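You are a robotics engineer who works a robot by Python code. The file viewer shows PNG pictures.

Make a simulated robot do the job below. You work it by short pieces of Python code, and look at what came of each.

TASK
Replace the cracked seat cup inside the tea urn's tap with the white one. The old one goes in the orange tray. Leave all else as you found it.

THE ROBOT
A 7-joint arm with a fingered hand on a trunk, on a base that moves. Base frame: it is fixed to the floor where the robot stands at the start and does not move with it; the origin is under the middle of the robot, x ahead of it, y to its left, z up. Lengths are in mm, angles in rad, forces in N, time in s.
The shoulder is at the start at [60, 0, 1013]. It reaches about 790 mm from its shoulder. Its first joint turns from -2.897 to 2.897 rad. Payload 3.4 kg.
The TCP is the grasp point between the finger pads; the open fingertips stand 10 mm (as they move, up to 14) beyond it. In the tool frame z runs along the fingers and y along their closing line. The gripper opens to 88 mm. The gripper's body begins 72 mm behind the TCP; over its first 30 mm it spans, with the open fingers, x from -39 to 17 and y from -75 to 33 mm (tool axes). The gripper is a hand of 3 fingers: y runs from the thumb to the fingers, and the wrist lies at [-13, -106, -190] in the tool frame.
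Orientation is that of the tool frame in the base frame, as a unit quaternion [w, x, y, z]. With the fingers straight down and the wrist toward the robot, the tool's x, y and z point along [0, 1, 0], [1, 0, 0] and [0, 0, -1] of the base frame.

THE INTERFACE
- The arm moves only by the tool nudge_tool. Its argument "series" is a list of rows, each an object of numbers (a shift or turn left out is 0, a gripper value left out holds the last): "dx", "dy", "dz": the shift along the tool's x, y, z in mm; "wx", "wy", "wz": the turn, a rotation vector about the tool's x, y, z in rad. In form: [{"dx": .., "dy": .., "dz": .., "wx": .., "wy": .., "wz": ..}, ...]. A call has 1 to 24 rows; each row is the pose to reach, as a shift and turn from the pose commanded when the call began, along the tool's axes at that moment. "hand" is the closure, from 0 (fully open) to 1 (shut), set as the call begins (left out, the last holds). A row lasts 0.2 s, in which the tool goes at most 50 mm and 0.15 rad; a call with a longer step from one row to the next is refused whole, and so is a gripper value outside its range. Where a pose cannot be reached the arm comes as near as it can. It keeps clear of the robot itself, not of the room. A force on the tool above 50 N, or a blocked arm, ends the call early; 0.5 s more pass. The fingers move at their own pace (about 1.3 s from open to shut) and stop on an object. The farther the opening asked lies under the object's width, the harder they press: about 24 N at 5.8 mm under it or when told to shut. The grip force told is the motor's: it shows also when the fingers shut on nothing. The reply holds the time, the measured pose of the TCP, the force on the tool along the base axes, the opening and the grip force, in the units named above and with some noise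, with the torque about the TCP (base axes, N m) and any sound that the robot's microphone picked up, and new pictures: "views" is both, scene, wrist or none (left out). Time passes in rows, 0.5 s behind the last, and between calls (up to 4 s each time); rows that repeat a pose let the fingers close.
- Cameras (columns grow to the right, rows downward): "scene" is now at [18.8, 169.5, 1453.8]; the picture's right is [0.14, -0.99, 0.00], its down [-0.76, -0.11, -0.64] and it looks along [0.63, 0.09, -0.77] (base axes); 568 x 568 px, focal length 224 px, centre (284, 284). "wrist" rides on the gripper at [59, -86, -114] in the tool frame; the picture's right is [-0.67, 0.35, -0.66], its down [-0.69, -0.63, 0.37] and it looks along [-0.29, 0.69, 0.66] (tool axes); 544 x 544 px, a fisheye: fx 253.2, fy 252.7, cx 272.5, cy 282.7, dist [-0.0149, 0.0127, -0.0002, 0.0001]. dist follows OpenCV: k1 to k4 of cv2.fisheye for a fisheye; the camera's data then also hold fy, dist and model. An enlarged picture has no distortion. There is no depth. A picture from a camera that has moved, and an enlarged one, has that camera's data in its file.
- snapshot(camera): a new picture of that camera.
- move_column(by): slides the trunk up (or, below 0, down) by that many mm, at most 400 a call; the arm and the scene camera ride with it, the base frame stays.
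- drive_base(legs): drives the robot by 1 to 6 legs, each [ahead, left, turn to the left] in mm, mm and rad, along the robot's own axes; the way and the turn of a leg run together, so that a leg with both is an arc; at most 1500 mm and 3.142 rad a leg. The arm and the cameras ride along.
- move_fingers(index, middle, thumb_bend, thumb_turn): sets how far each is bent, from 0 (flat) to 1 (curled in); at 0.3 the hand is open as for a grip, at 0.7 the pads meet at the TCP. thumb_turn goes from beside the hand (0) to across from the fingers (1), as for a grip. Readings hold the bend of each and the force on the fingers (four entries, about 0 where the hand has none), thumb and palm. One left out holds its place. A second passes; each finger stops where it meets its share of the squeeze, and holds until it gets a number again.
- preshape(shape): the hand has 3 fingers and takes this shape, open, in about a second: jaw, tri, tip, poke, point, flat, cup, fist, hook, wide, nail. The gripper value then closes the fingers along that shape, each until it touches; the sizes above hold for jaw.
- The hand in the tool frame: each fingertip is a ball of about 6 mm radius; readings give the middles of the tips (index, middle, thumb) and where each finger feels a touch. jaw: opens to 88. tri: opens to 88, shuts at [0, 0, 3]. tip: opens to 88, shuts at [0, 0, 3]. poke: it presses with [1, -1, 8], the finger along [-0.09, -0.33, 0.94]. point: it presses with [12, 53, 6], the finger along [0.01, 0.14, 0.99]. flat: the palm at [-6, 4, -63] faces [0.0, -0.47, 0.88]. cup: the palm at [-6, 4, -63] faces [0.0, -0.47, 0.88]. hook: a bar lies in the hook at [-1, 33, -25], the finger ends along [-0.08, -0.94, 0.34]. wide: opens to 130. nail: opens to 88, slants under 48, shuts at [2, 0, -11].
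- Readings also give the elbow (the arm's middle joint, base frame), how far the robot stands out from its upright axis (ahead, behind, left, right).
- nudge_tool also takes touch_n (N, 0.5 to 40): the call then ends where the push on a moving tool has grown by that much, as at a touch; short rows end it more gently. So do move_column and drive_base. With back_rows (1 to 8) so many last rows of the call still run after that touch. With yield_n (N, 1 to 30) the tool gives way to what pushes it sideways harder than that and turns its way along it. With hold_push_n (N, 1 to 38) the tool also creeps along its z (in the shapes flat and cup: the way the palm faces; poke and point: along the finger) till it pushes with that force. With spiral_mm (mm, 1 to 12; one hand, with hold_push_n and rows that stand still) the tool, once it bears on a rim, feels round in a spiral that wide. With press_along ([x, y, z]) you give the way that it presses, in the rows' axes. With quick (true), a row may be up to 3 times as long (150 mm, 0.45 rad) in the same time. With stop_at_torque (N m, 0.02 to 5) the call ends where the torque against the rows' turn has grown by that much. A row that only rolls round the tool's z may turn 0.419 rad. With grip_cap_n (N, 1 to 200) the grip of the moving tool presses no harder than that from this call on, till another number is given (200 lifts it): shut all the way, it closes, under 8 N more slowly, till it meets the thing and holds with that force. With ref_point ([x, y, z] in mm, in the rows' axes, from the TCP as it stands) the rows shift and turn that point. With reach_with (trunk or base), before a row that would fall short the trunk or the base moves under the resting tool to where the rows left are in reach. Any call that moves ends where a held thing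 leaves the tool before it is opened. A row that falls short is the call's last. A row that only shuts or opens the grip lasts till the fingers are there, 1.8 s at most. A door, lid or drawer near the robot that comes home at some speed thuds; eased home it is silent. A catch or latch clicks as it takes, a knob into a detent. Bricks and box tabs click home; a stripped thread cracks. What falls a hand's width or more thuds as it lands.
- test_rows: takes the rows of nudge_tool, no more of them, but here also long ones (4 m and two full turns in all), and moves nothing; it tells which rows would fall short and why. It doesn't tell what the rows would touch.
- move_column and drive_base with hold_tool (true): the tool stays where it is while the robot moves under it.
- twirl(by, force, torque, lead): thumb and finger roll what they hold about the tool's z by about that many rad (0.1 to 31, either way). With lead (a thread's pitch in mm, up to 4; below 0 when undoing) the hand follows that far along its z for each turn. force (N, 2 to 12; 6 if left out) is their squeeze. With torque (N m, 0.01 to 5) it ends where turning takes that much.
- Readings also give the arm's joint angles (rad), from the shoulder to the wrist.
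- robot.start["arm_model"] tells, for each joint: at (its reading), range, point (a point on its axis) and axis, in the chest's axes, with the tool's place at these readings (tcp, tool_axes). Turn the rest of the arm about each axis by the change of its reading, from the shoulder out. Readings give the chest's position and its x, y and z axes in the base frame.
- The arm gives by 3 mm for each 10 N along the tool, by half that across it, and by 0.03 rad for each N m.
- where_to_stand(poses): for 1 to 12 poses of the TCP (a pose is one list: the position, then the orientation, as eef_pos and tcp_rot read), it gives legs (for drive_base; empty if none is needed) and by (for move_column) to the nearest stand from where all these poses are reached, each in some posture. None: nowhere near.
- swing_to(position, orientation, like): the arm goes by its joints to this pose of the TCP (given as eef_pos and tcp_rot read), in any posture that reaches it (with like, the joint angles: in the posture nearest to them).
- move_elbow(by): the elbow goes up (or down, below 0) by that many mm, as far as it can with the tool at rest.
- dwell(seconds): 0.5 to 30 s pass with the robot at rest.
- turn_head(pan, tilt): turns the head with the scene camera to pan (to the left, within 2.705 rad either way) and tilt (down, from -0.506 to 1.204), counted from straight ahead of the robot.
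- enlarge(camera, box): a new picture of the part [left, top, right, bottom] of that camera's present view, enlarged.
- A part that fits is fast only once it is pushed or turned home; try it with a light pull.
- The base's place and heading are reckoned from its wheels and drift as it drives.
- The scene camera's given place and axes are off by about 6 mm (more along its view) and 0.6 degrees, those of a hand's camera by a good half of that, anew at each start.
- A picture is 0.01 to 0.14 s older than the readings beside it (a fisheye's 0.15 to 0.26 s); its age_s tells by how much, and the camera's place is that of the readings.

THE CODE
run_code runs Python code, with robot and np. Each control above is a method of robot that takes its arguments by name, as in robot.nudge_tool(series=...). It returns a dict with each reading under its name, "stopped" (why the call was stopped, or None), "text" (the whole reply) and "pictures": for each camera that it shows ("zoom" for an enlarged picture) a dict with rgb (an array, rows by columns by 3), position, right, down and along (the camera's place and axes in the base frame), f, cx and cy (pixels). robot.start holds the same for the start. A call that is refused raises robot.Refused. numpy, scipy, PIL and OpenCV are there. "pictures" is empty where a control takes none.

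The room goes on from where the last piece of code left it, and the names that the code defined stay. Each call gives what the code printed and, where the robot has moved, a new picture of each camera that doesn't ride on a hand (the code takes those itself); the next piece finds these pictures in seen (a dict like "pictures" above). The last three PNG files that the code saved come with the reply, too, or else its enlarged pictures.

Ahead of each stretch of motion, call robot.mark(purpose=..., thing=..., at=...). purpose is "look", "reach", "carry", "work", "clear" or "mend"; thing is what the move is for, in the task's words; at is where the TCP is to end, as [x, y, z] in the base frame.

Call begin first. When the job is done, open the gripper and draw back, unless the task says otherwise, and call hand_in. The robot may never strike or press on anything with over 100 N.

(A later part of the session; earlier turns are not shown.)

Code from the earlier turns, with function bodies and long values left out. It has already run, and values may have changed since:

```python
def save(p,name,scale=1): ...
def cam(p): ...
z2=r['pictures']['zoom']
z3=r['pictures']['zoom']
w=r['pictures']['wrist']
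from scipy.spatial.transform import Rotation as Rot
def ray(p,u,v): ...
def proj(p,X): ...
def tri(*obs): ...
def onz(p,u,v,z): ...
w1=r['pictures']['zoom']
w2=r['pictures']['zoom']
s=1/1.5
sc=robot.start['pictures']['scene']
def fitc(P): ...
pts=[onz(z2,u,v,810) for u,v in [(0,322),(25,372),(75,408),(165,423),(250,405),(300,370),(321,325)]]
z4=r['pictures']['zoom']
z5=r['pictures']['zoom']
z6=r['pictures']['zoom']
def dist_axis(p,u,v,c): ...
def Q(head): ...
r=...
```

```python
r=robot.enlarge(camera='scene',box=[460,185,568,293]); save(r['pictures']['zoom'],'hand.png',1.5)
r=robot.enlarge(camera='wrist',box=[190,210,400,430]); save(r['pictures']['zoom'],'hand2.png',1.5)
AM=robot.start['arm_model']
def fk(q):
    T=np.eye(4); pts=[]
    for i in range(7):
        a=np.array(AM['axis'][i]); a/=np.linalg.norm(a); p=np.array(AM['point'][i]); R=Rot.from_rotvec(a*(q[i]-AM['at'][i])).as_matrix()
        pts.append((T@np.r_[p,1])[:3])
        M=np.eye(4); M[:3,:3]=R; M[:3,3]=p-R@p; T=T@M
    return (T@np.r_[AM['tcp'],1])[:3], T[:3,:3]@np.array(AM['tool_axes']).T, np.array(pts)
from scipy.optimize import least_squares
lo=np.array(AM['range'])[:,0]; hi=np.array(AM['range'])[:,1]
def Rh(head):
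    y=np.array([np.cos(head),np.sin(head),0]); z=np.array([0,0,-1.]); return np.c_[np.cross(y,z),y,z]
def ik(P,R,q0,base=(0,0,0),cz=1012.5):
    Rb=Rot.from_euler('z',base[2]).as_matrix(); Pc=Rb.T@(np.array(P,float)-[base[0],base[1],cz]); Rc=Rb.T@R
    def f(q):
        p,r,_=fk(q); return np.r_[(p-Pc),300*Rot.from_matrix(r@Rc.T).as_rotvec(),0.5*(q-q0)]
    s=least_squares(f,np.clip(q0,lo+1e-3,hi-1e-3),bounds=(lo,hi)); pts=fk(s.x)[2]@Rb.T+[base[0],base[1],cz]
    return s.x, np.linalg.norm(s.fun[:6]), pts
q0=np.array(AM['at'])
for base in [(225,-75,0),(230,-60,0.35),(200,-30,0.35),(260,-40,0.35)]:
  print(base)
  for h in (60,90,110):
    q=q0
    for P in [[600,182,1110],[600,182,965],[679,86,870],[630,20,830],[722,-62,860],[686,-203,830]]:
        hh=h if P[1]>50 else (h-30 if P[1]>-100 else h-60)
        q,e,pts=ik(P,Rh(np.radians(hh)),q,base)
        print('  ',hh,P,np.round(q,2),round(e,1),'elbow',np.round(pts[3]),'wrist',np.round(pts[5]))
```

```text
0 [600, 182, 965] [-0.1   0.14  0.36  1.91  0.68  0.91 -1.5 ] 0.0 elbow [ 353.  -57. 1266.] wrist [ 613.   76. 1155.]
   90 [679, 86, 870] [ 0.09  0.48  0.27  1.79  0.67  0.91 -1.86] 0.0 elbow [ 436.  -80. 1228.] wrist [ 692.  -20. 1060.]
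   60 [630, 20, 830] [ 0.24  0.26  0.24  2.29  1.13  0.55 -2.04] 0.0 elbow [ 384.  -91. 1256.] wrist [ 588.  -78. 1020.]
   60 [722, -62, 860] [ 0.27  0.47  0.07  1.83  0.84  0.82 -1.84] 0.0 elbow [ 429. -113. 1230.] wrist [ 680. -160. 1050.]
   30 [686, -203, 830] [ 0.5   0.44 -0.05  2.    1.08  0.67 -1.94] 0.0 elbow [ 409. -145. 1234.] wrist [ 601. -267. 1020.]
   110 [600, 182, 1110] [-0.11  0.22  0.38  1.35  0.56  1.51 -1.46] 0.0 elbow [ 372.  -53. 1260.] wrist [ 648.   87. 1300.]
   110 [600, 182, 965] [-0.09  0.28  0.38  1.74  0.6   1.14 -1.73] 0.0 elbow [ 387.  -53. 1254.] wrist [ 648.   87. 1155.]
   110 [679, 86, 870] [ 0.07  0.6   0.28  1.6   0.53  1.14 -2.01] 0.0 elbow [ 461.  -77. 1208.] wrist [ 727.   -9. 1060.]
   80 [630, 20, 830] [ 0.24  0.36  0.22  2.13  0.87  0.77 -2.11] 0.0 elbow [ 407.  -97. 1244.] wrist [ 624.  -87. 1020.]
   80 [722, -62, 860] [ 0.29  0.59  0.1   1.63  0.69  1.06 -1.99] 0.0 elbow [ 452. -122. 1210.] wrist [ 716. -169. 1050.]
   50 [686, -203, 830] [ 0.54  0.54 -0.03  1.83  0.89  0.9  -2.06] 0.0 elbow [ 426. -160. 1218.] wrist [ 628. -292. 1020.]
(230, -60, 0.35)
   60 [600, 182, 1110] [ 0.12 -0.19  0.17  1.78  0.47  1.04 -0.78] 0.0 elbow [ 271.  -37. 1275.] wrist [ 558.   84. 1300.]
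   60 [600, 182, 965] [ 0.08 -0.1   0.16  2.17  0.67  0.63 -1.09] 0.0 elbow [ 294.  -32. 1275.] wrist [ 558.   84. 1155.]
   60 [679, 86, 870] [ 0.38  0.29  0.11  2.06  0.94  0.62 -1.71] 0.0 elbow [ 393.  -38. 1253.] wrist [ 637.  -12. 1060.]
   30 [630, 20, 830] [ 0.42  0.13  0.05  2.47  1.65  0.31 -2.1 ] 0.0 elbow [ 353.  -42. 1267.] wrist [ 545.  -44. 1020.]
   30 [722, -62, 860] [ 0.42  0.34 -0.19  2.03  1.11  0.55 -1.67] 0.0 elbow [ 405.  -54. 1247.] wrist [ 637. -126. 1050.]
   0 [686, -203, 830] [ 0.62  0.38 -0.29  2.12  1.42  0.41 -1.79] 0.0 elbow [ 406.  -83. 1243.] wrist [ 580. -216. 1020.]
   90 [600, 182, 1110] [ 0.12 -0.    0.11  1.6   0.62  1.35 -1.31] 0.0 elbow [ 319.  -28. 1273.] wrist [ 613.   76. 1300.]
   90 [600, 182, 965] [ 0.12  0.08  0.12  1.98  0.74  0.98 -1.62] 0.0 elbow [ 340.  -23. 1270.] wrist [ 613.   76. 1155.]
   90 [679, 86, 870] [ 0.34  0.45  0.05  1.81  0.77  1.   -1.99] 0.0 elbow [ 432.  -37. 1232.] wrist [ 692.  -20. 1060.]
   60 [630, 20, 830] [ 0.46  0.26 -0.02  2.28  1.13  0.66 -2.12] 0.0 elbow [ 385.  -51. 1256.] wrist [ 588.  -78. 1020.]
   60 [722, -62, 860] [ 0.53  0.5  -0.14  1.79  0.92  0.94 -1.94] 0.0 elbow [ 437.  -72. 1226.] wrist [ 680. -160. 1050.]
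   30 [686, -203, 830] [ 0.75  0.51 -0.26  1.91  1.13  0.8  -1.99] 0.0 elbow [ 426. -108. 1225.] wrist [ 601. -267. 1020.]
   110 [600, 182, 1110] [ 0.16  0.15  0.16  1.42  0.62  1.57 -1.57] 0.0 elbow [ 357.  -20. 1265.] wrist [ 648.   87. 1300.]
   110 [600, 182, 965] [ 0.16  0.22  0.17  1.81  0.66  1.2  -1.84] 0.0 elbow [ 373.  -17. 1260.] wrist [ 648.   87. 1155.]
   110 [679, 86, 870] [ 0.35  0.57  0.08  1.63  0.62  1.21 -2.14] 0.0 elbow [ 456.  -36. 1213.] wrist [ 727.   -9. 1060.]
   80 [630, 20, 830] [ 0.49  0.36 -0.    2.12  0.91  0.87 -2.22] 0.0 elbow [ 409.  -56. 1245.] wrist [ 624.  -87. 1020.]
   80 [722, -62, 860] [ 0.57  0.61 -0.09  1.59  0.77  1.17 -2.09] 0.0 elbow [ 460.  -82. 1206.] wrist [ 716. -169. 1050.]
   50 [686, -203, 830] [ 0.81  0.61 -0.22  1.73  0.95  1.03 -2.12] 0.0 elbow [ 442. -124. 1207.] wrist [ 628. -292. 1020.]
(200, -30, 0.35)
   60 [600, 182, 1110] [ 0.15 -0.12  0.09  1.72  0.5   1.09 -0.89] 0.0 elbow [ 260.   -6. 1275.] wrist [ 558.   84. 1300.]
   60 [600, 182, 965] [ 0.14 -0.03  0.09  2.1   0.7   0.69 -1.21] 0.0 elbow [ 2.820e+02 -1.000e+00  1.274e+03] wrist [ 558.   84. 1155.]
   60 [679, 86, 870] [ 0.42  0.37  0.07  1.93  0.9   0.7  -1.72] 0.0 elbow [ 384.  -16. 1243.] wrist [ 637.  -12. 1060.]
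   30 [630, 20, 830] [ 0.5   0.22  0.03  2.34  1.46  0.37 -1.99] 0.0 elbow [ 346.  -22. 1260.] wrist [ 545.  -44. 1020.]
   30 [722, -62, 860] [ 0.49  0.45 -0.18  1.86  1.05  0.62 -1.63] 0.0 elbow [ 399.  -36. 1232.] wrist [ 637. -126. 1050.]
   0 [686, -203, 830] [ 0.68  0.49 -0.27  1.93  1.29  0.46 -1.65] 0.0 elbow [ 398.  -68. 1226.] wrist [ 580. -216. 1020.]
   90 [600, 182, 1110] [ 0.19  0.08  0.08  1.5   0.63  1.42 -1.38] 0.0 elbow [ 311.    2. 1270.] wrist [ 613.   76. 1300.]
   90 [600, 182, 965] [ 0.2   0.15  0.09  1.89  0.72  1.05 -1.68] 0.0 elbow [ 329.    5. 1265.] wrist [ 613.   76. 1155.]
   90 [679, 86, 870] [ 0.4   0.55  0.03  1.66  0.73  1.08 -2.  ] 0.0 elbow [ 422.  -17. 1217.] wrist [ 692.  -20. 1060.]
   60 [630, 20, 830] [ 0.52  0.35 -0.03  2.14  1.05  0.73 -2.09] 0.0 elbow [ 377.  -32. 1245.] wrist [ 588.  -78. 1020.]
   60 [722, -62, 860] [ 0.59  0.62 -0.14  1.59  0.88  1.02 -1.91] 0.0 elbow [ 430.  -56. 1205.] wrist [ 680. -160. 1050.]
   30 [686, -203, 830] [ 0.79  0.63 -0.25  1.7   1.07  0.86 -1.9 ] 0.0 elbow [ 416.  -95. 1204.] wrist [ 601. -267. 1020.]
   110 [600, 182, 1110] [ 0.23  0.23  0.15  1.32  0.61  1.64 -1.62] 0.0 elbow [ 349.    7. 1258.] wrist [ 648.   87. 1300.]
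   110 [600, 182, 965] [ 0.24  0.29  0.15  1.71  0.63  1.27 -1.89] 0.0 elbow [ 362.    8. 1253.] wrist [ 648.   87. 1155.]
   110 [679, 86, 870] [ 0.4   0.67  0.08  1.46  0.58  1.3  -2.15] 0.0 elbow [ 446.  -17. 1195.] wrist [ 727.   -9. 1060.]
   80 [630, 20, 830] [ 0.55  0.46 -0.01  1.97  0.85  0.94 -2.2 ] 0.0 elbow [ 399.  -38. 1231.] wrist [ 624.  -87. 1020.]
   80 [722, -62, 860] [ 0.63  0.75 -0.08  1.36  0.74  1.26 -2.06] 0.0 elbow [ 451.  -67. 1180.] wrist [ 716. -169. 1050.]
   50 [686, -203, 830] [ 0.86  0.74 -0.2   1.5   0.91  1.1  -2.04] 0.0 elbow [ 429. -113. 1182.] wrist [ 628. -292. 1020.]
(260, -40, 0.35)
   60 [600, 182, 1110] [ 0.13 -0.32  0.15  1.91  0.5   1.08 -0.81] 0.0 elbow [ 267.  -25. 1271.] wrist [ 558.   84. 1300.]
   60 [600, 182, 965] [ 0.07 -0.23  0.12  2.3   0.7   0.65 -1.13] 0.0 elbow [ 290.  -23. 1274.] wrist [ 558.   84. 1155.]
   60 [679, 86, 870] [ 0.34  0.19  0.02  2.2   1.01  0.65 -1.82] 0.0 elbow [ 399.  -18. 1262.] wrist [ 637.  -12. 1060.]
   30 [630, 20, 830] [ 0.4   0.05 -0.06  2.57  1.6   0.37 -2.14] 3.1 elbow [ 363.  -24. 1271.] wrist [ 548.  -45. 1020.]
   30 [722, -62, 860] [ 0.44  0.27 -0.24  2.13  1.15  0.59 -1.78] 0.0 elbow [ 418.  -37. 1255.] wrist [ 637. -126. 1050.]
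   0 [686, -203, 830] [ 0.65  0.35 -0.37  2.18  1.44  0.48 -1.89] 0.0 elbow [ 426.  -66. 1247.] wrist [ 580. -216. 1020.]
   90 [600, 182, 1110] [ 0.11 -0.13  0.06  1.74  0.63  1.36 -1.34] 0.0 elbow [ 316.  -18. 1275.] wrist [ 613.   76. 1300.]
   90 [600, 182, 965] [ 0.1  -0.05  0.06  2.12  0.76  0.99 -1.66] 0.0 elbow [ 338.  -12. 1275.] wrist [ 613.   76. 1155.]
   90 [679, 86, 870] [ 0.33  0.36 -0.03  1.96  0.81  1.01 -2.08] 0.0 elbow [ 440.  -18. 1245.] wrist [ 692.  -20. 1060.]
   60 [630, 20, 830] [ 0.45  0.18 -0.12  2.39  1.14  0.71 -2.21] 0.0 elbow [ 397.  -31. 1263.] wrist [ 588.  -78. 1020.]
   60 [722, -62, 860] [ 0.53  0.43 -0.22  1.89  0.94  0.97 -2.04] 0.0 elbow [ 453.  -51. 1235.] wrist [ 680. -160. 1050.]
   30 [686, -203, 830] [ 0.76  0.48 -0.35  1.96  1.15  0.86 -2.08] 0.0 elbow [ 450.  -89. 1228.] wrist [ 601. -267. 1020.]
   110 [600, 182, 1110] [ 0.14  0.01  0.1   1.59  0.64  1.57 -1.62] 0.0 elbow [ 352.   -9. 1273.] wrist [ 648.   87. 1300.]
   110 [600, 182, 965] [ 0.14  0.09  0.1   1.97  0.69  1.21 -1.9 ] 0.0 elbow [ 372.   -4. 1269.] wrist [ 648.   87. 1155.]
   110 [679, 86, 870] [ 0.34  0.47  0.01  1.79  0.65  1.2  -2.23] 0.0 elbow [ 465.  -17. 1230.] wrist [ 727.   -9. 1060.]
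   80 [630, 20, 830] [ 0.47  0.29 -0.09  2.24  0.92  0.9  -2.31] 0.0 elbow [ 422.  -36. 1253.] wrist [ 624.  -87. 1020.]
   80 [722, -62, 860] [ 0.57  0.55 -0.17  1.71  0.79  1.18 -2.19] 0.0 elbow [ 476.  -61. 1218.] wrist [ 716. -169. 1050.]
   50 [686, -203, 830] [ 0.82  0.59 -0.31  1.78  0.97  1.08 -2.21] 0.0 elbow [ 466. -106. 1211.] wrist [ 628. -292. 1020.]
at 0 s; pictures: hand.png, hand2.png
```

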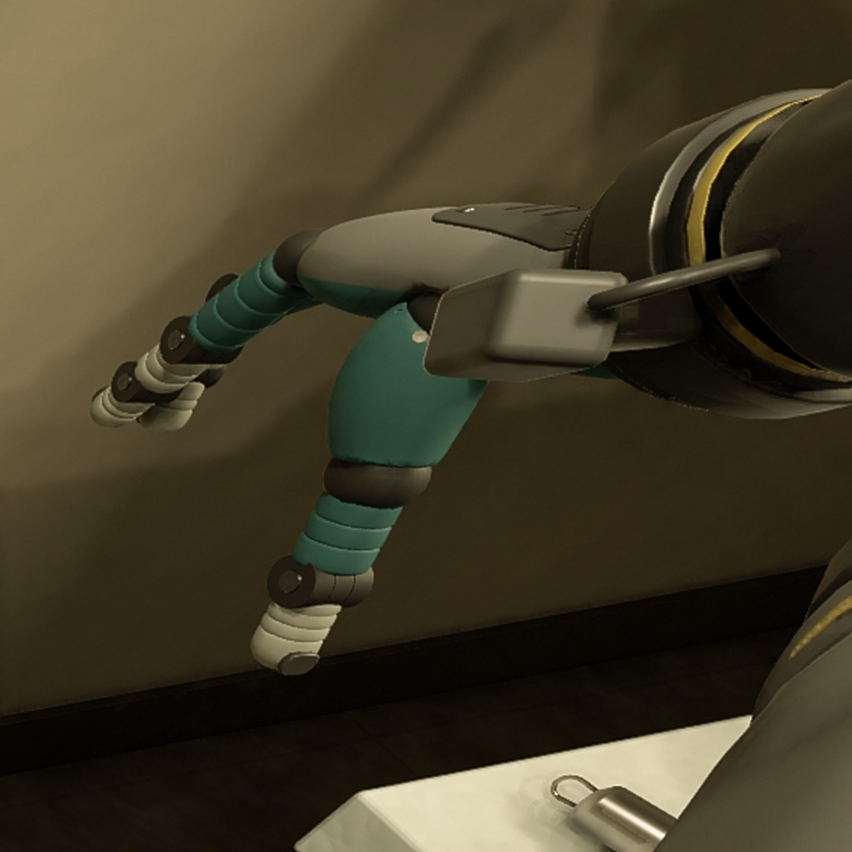

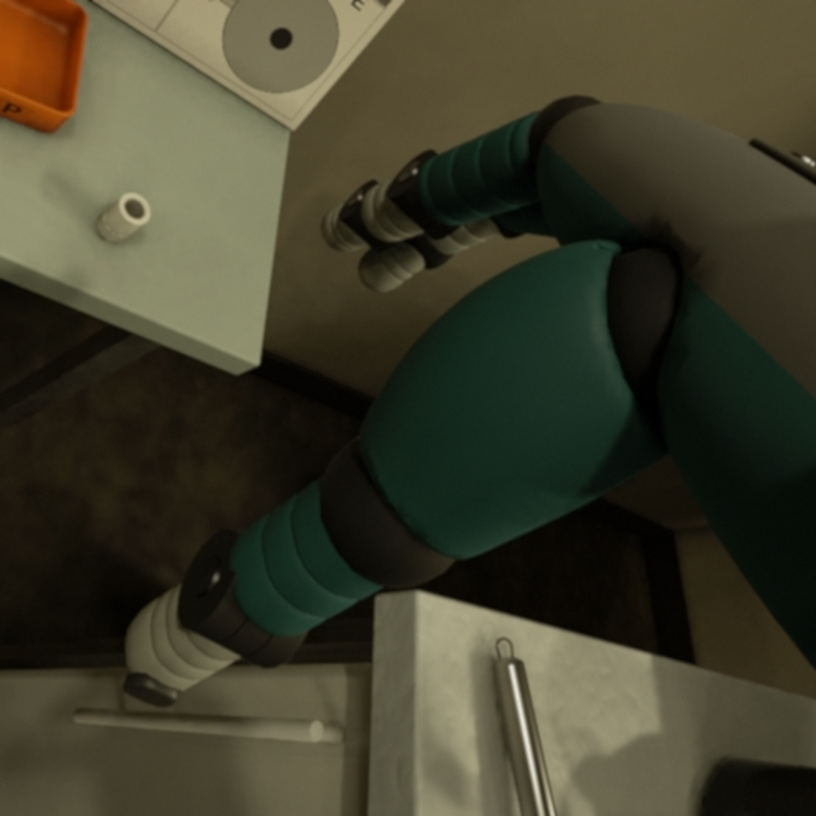

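```python
robot.mark(purpose='reach',thing="tea urn's tap",at=[670,-290,1123])
r=robot.drive_base(legs=[[215,-75,0]]); print(r['text']); last=r
sc=r['pictures']['scene']; print(cam(sc))
```

```text
time: 2.0
eef_pos: [671.1, -291.6, 1123.6]
tcp_rot: [0.0, 0.708, 0.707, 0.0]
contact_force: [-0.1, 0.7, -0.3]
wrist_torque: [0.01, -0.02, 0.0]
grip_width: 87.4
gripper_force: 0.1
shape: jaw
bend: [0.3, 0.3, 0.3, 0.97]
finger forces: [0.1, 0.1, 0.0, 0.0, 0.0, 0.0]
fingertips: [[4.6, 49.3, 2.1], [-8.7, 50.0, 2.5], [-0.7, -50.8, 1.1]]
joint angles: [0.459, 0.098, -0.227, 1.443, 0.459, 1.114, -0.78]
elbow: [325.3, -107.4, 1270.6]
trunk travel left (down, up): [-486.0, 104.0]
robot x, y, heading: [217.4, -75.1, -0.001]
stands out: [519.0, 280.0, 271.0, 278.0]
chest position: [214.3, -75.9, 1012.7]
chest axes: [[1.0, -0.0001, 0.0003], [0.0001, 1.0, -0.0002], [-0.0003, 0.0002, 1.0]]
head pan, tilt: [0.141, 0.883]
{'position': [234.8, 93.4, 1453.8], 'right': [0.141, -0.99, 0.0], 'down': [-0.765, -0.109, -0.635], 'along': [0.629, 0.089, -0.772], 'f': 224.0, 'cx': 284.0, 'cy': 284.0, 'age_s': 0.032}
at 2 s; pictures: scene
```

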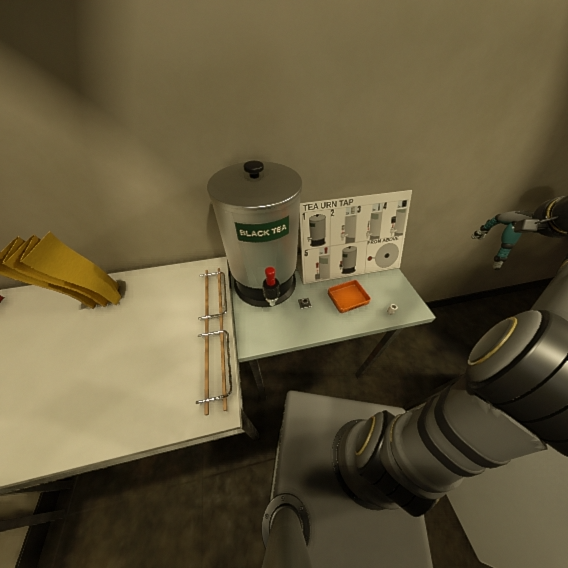

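```python
def zoom(camera,X,half,name=None,scale=1.5,ref=None):
    p=ref if ref is not None else robot.snapshot(camera=camera)['pictures'][camera]
    u,v=proj(p,X); n=p['rgb'].shape[0]
    u=min(max(u,half),n-half); v=min(max(v,half),n-half)
    z=robot.enlarge(camera=camera,box=[float(u-half),float(v-half),float(u+half),float(v+half)])['pictures']['zoom']
    if name: save(z,name,scale)
    return z
a1=zoom('scene',[600,182,985],28,'a1.png',ref=sc)
a2=zoom('scene',[679,86,820],20,'a2.png',ref=sc)
a3=zoom('scene',[686,-203,830],20,'a3.png',ref=sc)
```

```text
at 2 s; pictures: a1.png, a2.png, a3.png
```

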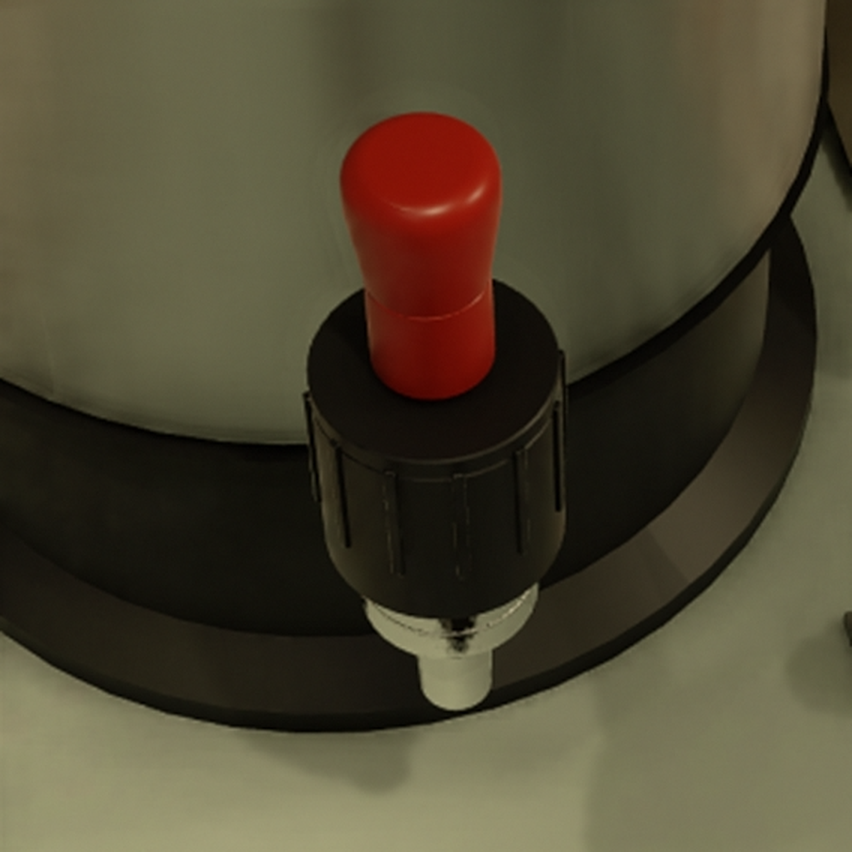

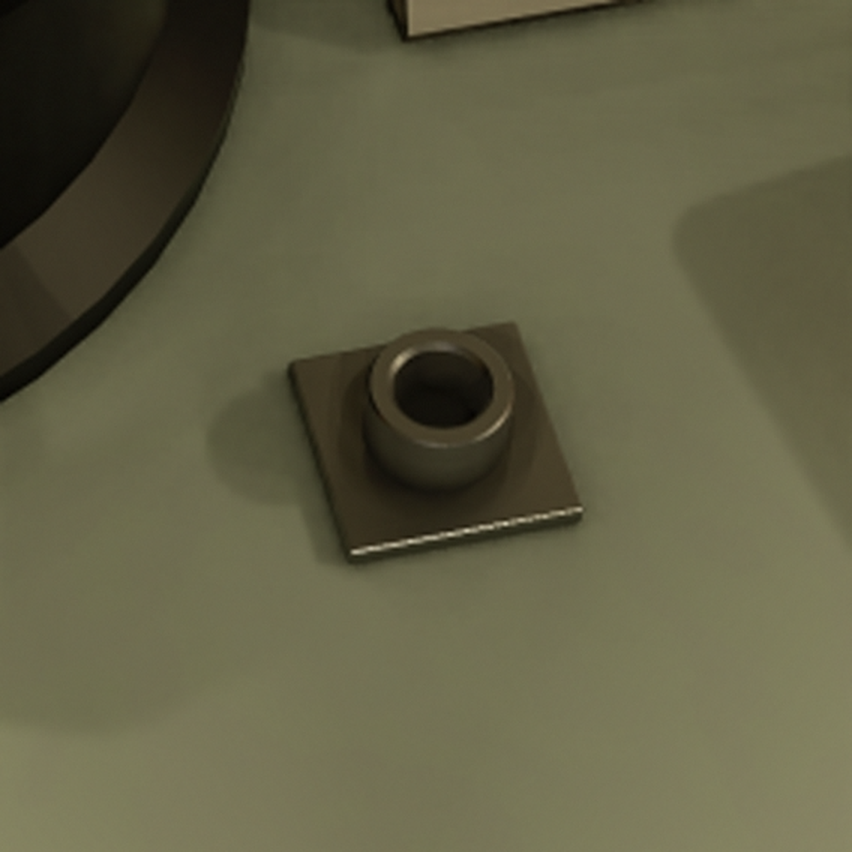

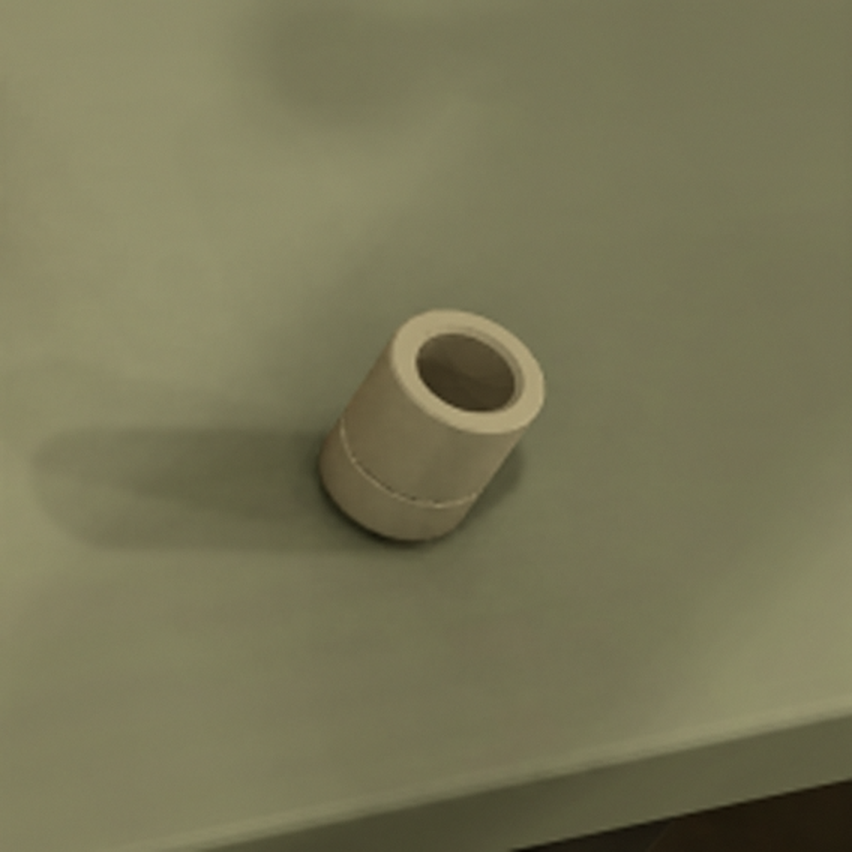

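```python
c1=robot.enlarge(camera='scene',box=[332,195,412,275])['pictures']['zoom']; save(c1,'c1.png',2)
wb=robot.snapshot(camera='wrist')['pictures']['wrist']; save(wb,'wb.png',2)
u,v=proj(wb,[830,-100,1000]); print(u,v)
c2=zoom('wrist',[845,-120,1000],75,'c2.png',2,ref=wb)
```

```text
155.72729853470935 165.12325736308964
at 2 s; pictures: c1.png, wb.png, c2.png
```

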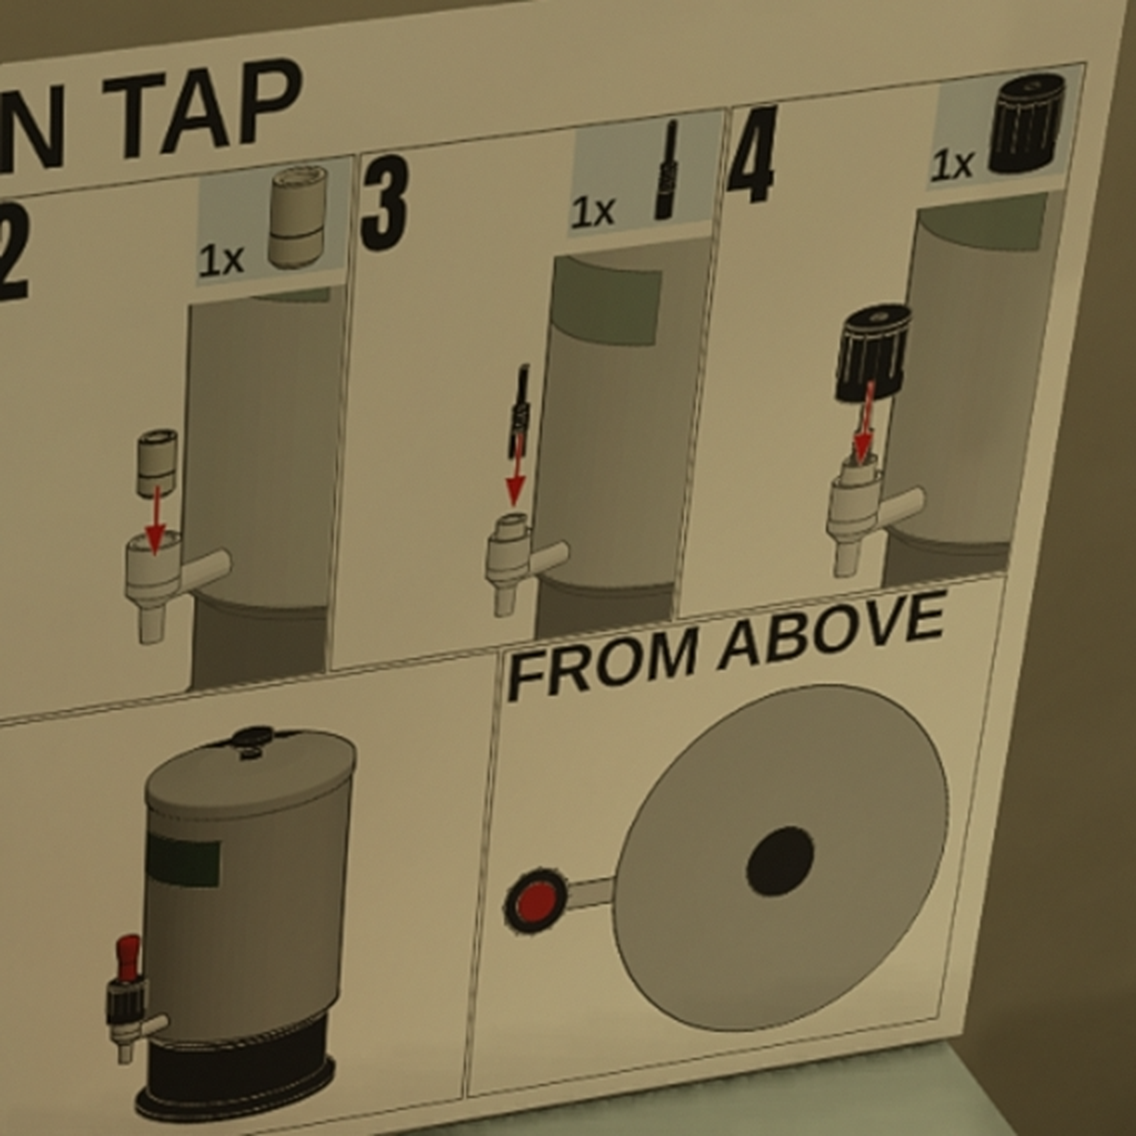

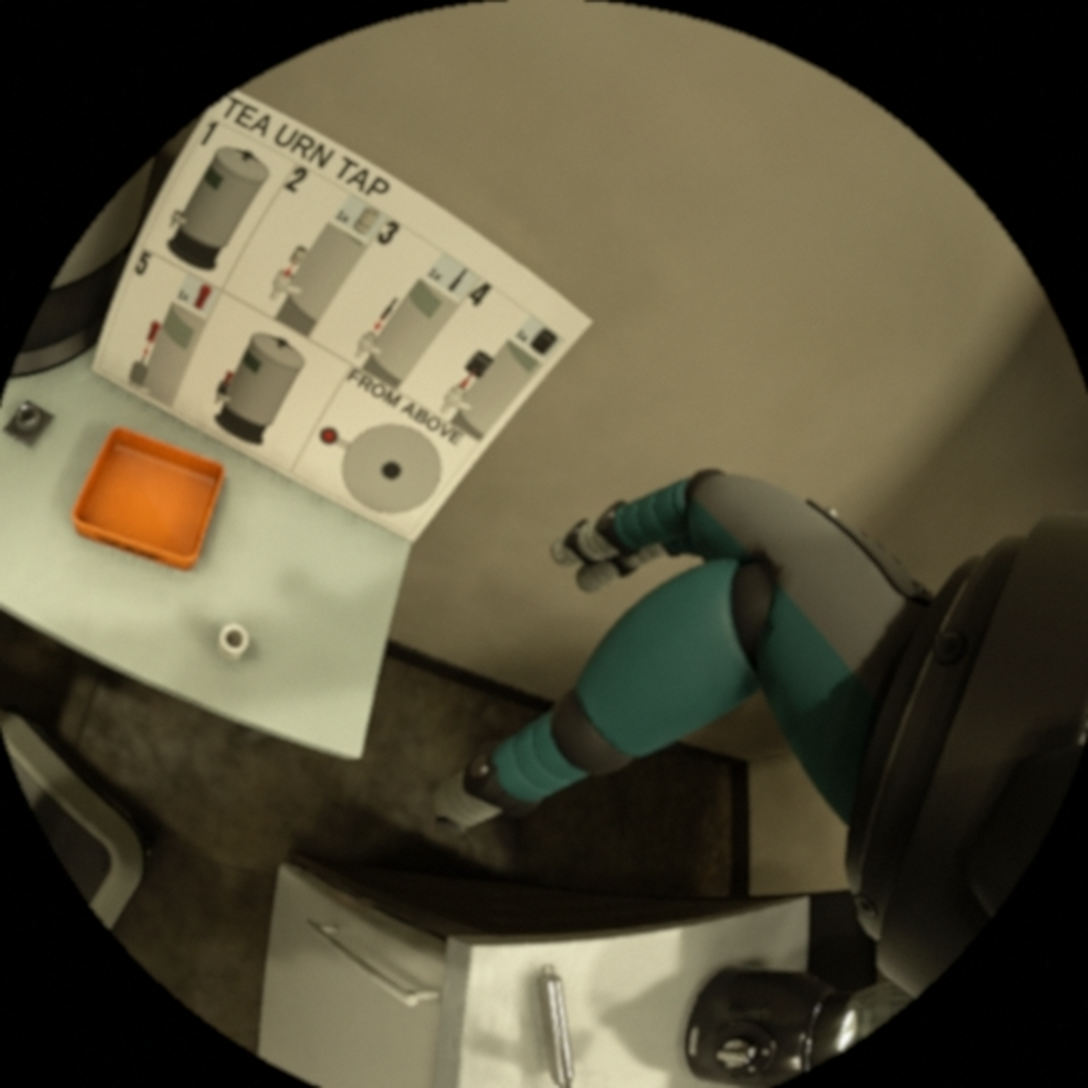

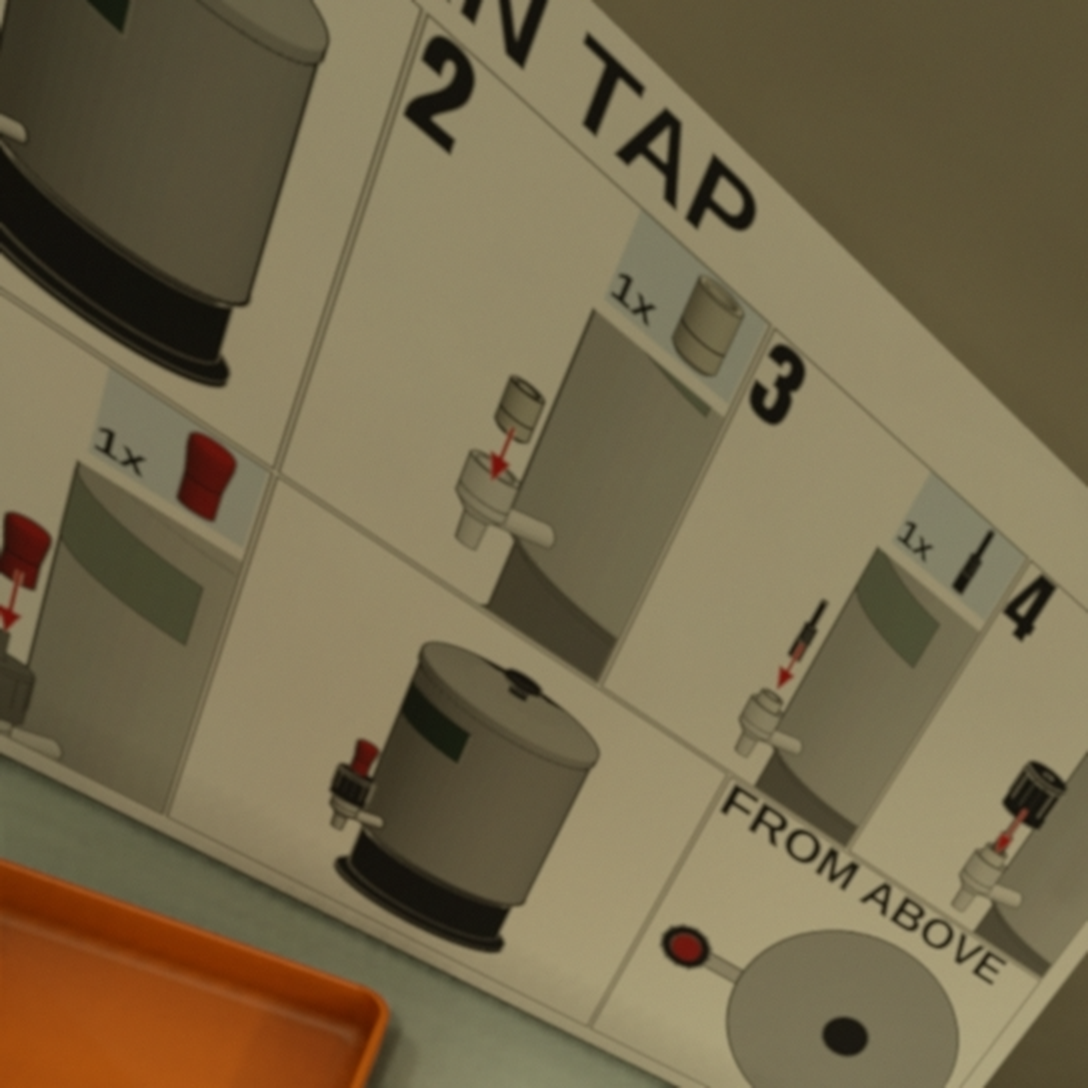

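```python
def pose(r):
    q=r['tcp_rot']; return np.array(r['eef_pos'],float), Rot.from_quat([q[1],q[2],q[3],q[0]]).as_matrix()
def heading(R): return np.degrees(np.arctan2(R[1,1],R[0,1]))
from scipy.interpolate import CubicSpline, PchipInterpolator
def rows_from(P0,R0,poses):
    rows=[]
    for P,R in poses:
        d=R0.T@(np.array(P,float)-P0); w=Rot.from_matrix(R0.T@R).as_rotvec()
        rows.append(dict(dx=float(d[0]),dy=float(d[1]),dz=float(d[2]),wx=float(w[0]),wy=float(w[1]),wz=float(w[2])))
    return rows
def path(P0,h0,wps,step=38,turn=0.125,nmin=2,ease=True):
    """wps: list of (x,y,z,heading deg); smooth path through them, eased at both ends"""
    W=np.array([list(P0)+[h0]]+[list(w) for w in wps],float)
    seg=np.maximum(np.linalg.norm(np.diff(W[:,:3],axis=0),axis=1)/step,np.abs(np.radians(np.diff(W[:,3])))/turn); seg=np.maximum(seg,1e-3)
    s=np.r_[0,np.cumsum(seg)]; f=PchipInterpolator(s,W,axis=0)
    ss=np.linspace(0,s[-1],400); D=f(ss)
    c=np.r_[0,np.cumsum(np.maximum(np.linalg.norm(np.diff(D[:,:3],axis=0),axis=1)/step,np.abs(np.radians(np.diff(D[:,3])))/turn))]+np.linspace(0,1e-6,400)
    n=max(nmin,int(np.ceil(c[-1]+(1.6 if ease else 0)))); n=min(n,24)
    v=np.ones(n)
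    if ease and n>=3: v[0]=v[-1]=0.45
    if ease and n>=6: v[1]=v[-2]=0.8
    t=np.cumsum(v)/v.sum()*c[-1]
    return [(x[:3],Rh(np.radians(x[3]))) for x in f(np.interp(t,c,ss))]
def short(r):
    P,R=pose(r); print('t',r['time'],'stop',r['stopped'],'P',P,'head %.1f'%heading(R),'z',np.round(R[:,2],3),'F',r['contact_force'],'T',r['wrist_torque'],'w',r['grip_width'],'gf',r['gripper_force'])
    print('   tips',r['fingertips'],'ff',r['finger forces'],'q',r['joint angles'],'chest',r['chest position'])
    extra=[l for l in r['text'].split('\n') if l.split(':')[0] not in ('time','eef_pos','tcp_rot','contact_force','wrist_torque','grip_width','gripper_force','shape','bend','finger forces','fingertips','joint angles','elbow','trunk travel left (down, up)','robot x, y, heading','stands out','chest position','chest axes','head pan, tilt')]
    if extra: print('   ',extra)
cmdP,cmdR=pose(last); cmdR=Rh(0)
def go(wps,step=38,turn=0.125,nmin=2,ease=True,hold=0,test=False,**kw):
    global cmdP,cmdR,last
    ps=path(cmdP,heading(cmdR),wps,step,turn,nmin,ease); ps+= [ps[-1]]*hold
    rows=rows_from(cmdP,cmdR,ps)
    if test:
        print(len(rows),robot.test_rows(series=rows)['text']); return ps
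    r=robot.nudge_tool(series=rows,**kw); last=r
    if r['stopped']: cmdP=pose(r)[0]; cmdR=Rh(np.radians(heading(pose(r)[1])))
    else: cmdP,cmdR=np.array(ps[-1][0]),ps[-1][1]
    short(r); return r
b1=zoom('wrist',[686,-203,830],25,'b1.png',ref=wb)
b2=zoom('wrist',[679,86,820],22,'b2.png',ref=wb)
poseB=pose(last)
ps=go([(610,-60,1120,52),(590,110,1105,92),(598,181,1095,105)],test=True)
for P,R in ps: print(np.round(P),round(heading(R)))
s=1/1.5
print(tri((a1,421*s,160*s),(z5,437*s,124*s)))
print(onz(a1,421*s,160*s,1050), onz(a1,434*s,368*s,996))
```

```text
17 every row is in reach
fingertips at the last pose, as now bent (base frame): [[581.0, 227.0, 1092.0], [594.0, 232.0, 1091.0], [611.0, 133.0, 1093.0]]
[ 666. -278. 1124.] 3
[ 658. -253. 1123.] 9
[ 649. -222. 1123.] 15
[ 640. -191. 1123.] 22
[ 631. -161. 1122.] 29
[ 624. -131. 1122.] 36
[ 617. -101. 1121.] 43
[ 612.  -71. 1120.] 49
[ 607.  -42. 1119.] 56
[ 602.  -14. 1118.] 63
[ 598.   14. 1115.] 70
[ 594.   42. 1113.] 77
[ 591.   71. 1109.] 84
[ 590.  102. 1106.] 90
[ 592.  137. 1102.] 97
[ 595.  165. 1097.] 102
[ 598.  181. 1095.] 105
(array([ 616. ,  183.1, 1036.3]), [0.2, 0.2])
[ 603.6  180.3 1050. ] [604.5 180.8 996. ]
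at 2 s; pictures: scene, b1.png, b2.png
```

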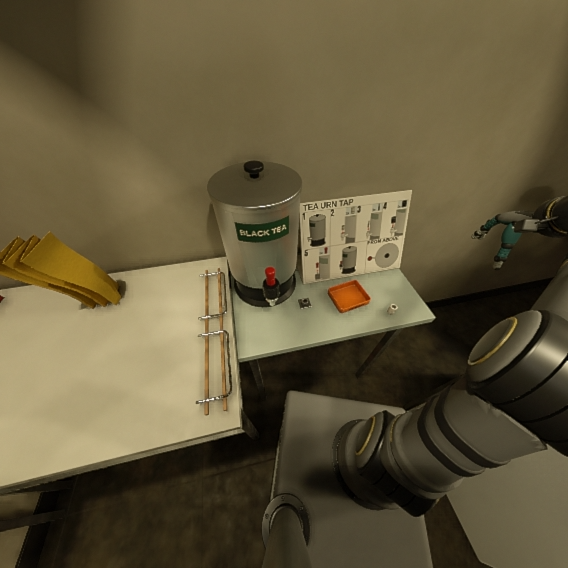

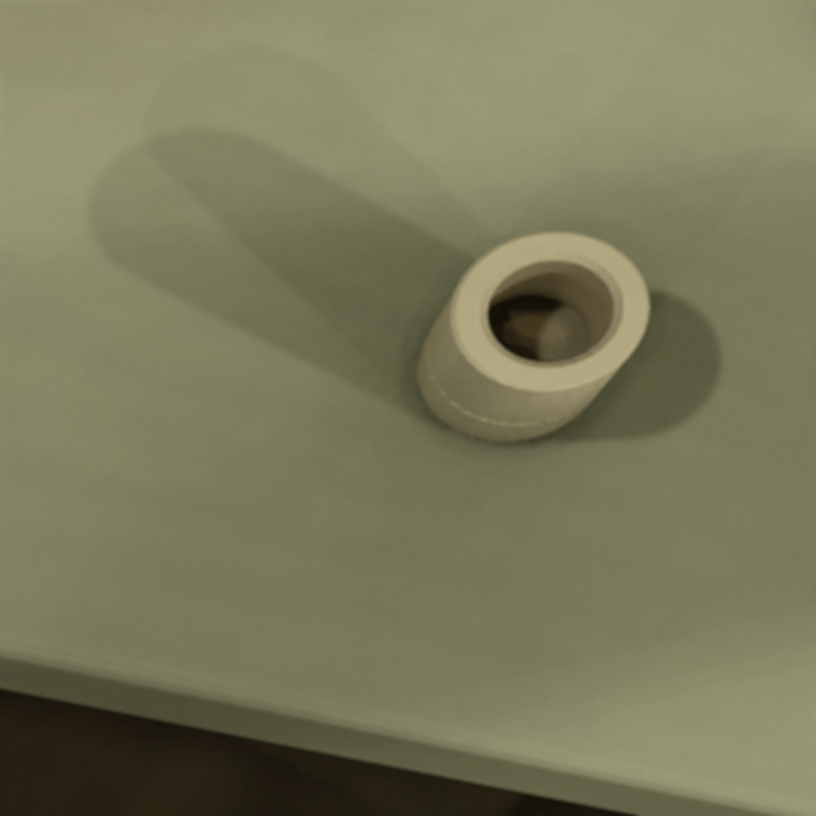

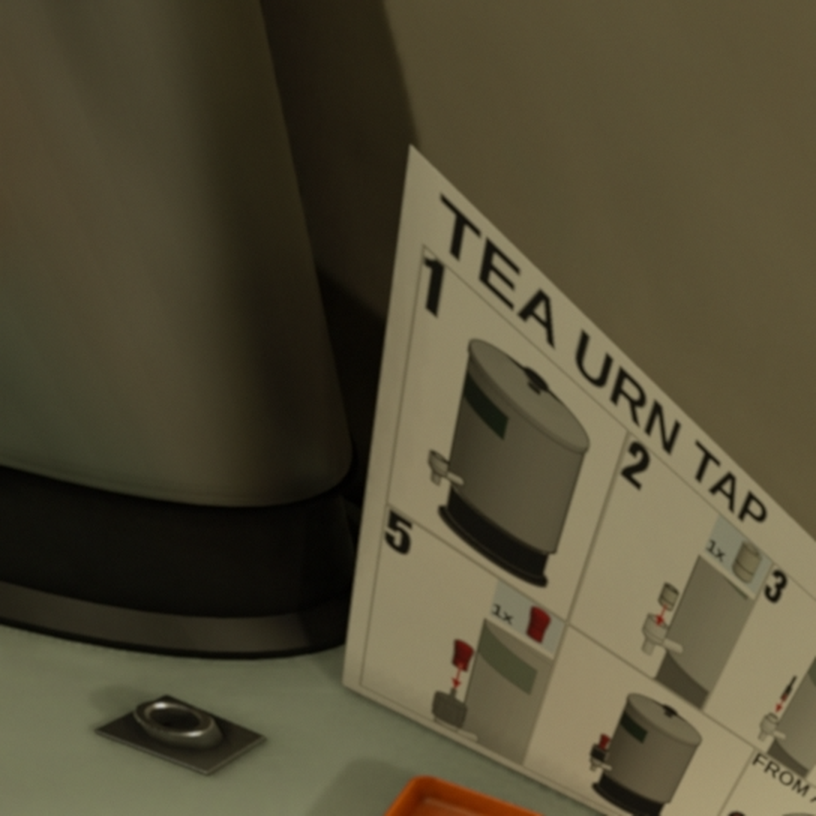

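```python
robot.mark(purpose='reach',thing="tap's red knob",at=[596,181,1095])
r=go([(610,-60,1120,52),(588,110,1105,92),(596,181,1095,105)],hand=0.42)
wc=robot.snapshot(camera='wrist')['pictures']['wrist']; save(wc,'wc.png',2); poseC=pose(r)
d1=zoom('wrist',[602,181,1000],60,'d1.png',2,ref=wc)
d2=zoom('scene',[602,181,1050],40,'d2.png',2)
```

```text
t 6.6 stop None P [ 598.7  178.9 1096.1] head 104.8 z [-0.002 -0.    -1.   ] F [0.8, 1.2, -0.4] T [-0.01, -0.01, 0.02] w 51.5 gf 0.2
   tips [[5.1, 32.0, 3.3], [-9.1, 32.4, 3.3], [-0.1, -32.0, 3.8]] ff [0.0, 0.1, 0.0, 0.0, 0.0, 0.0] q [-0.162, 0.192, 0.286, 1.421, 0.586, 1.433, -1.442] chest [215.2, -74.4, 1012.4]
    ["joints allow a turn about the tool's z of: [2.967, -0.873]"]
at 7 s; pictures: scene, wc.png, d1.png, d2.png
```

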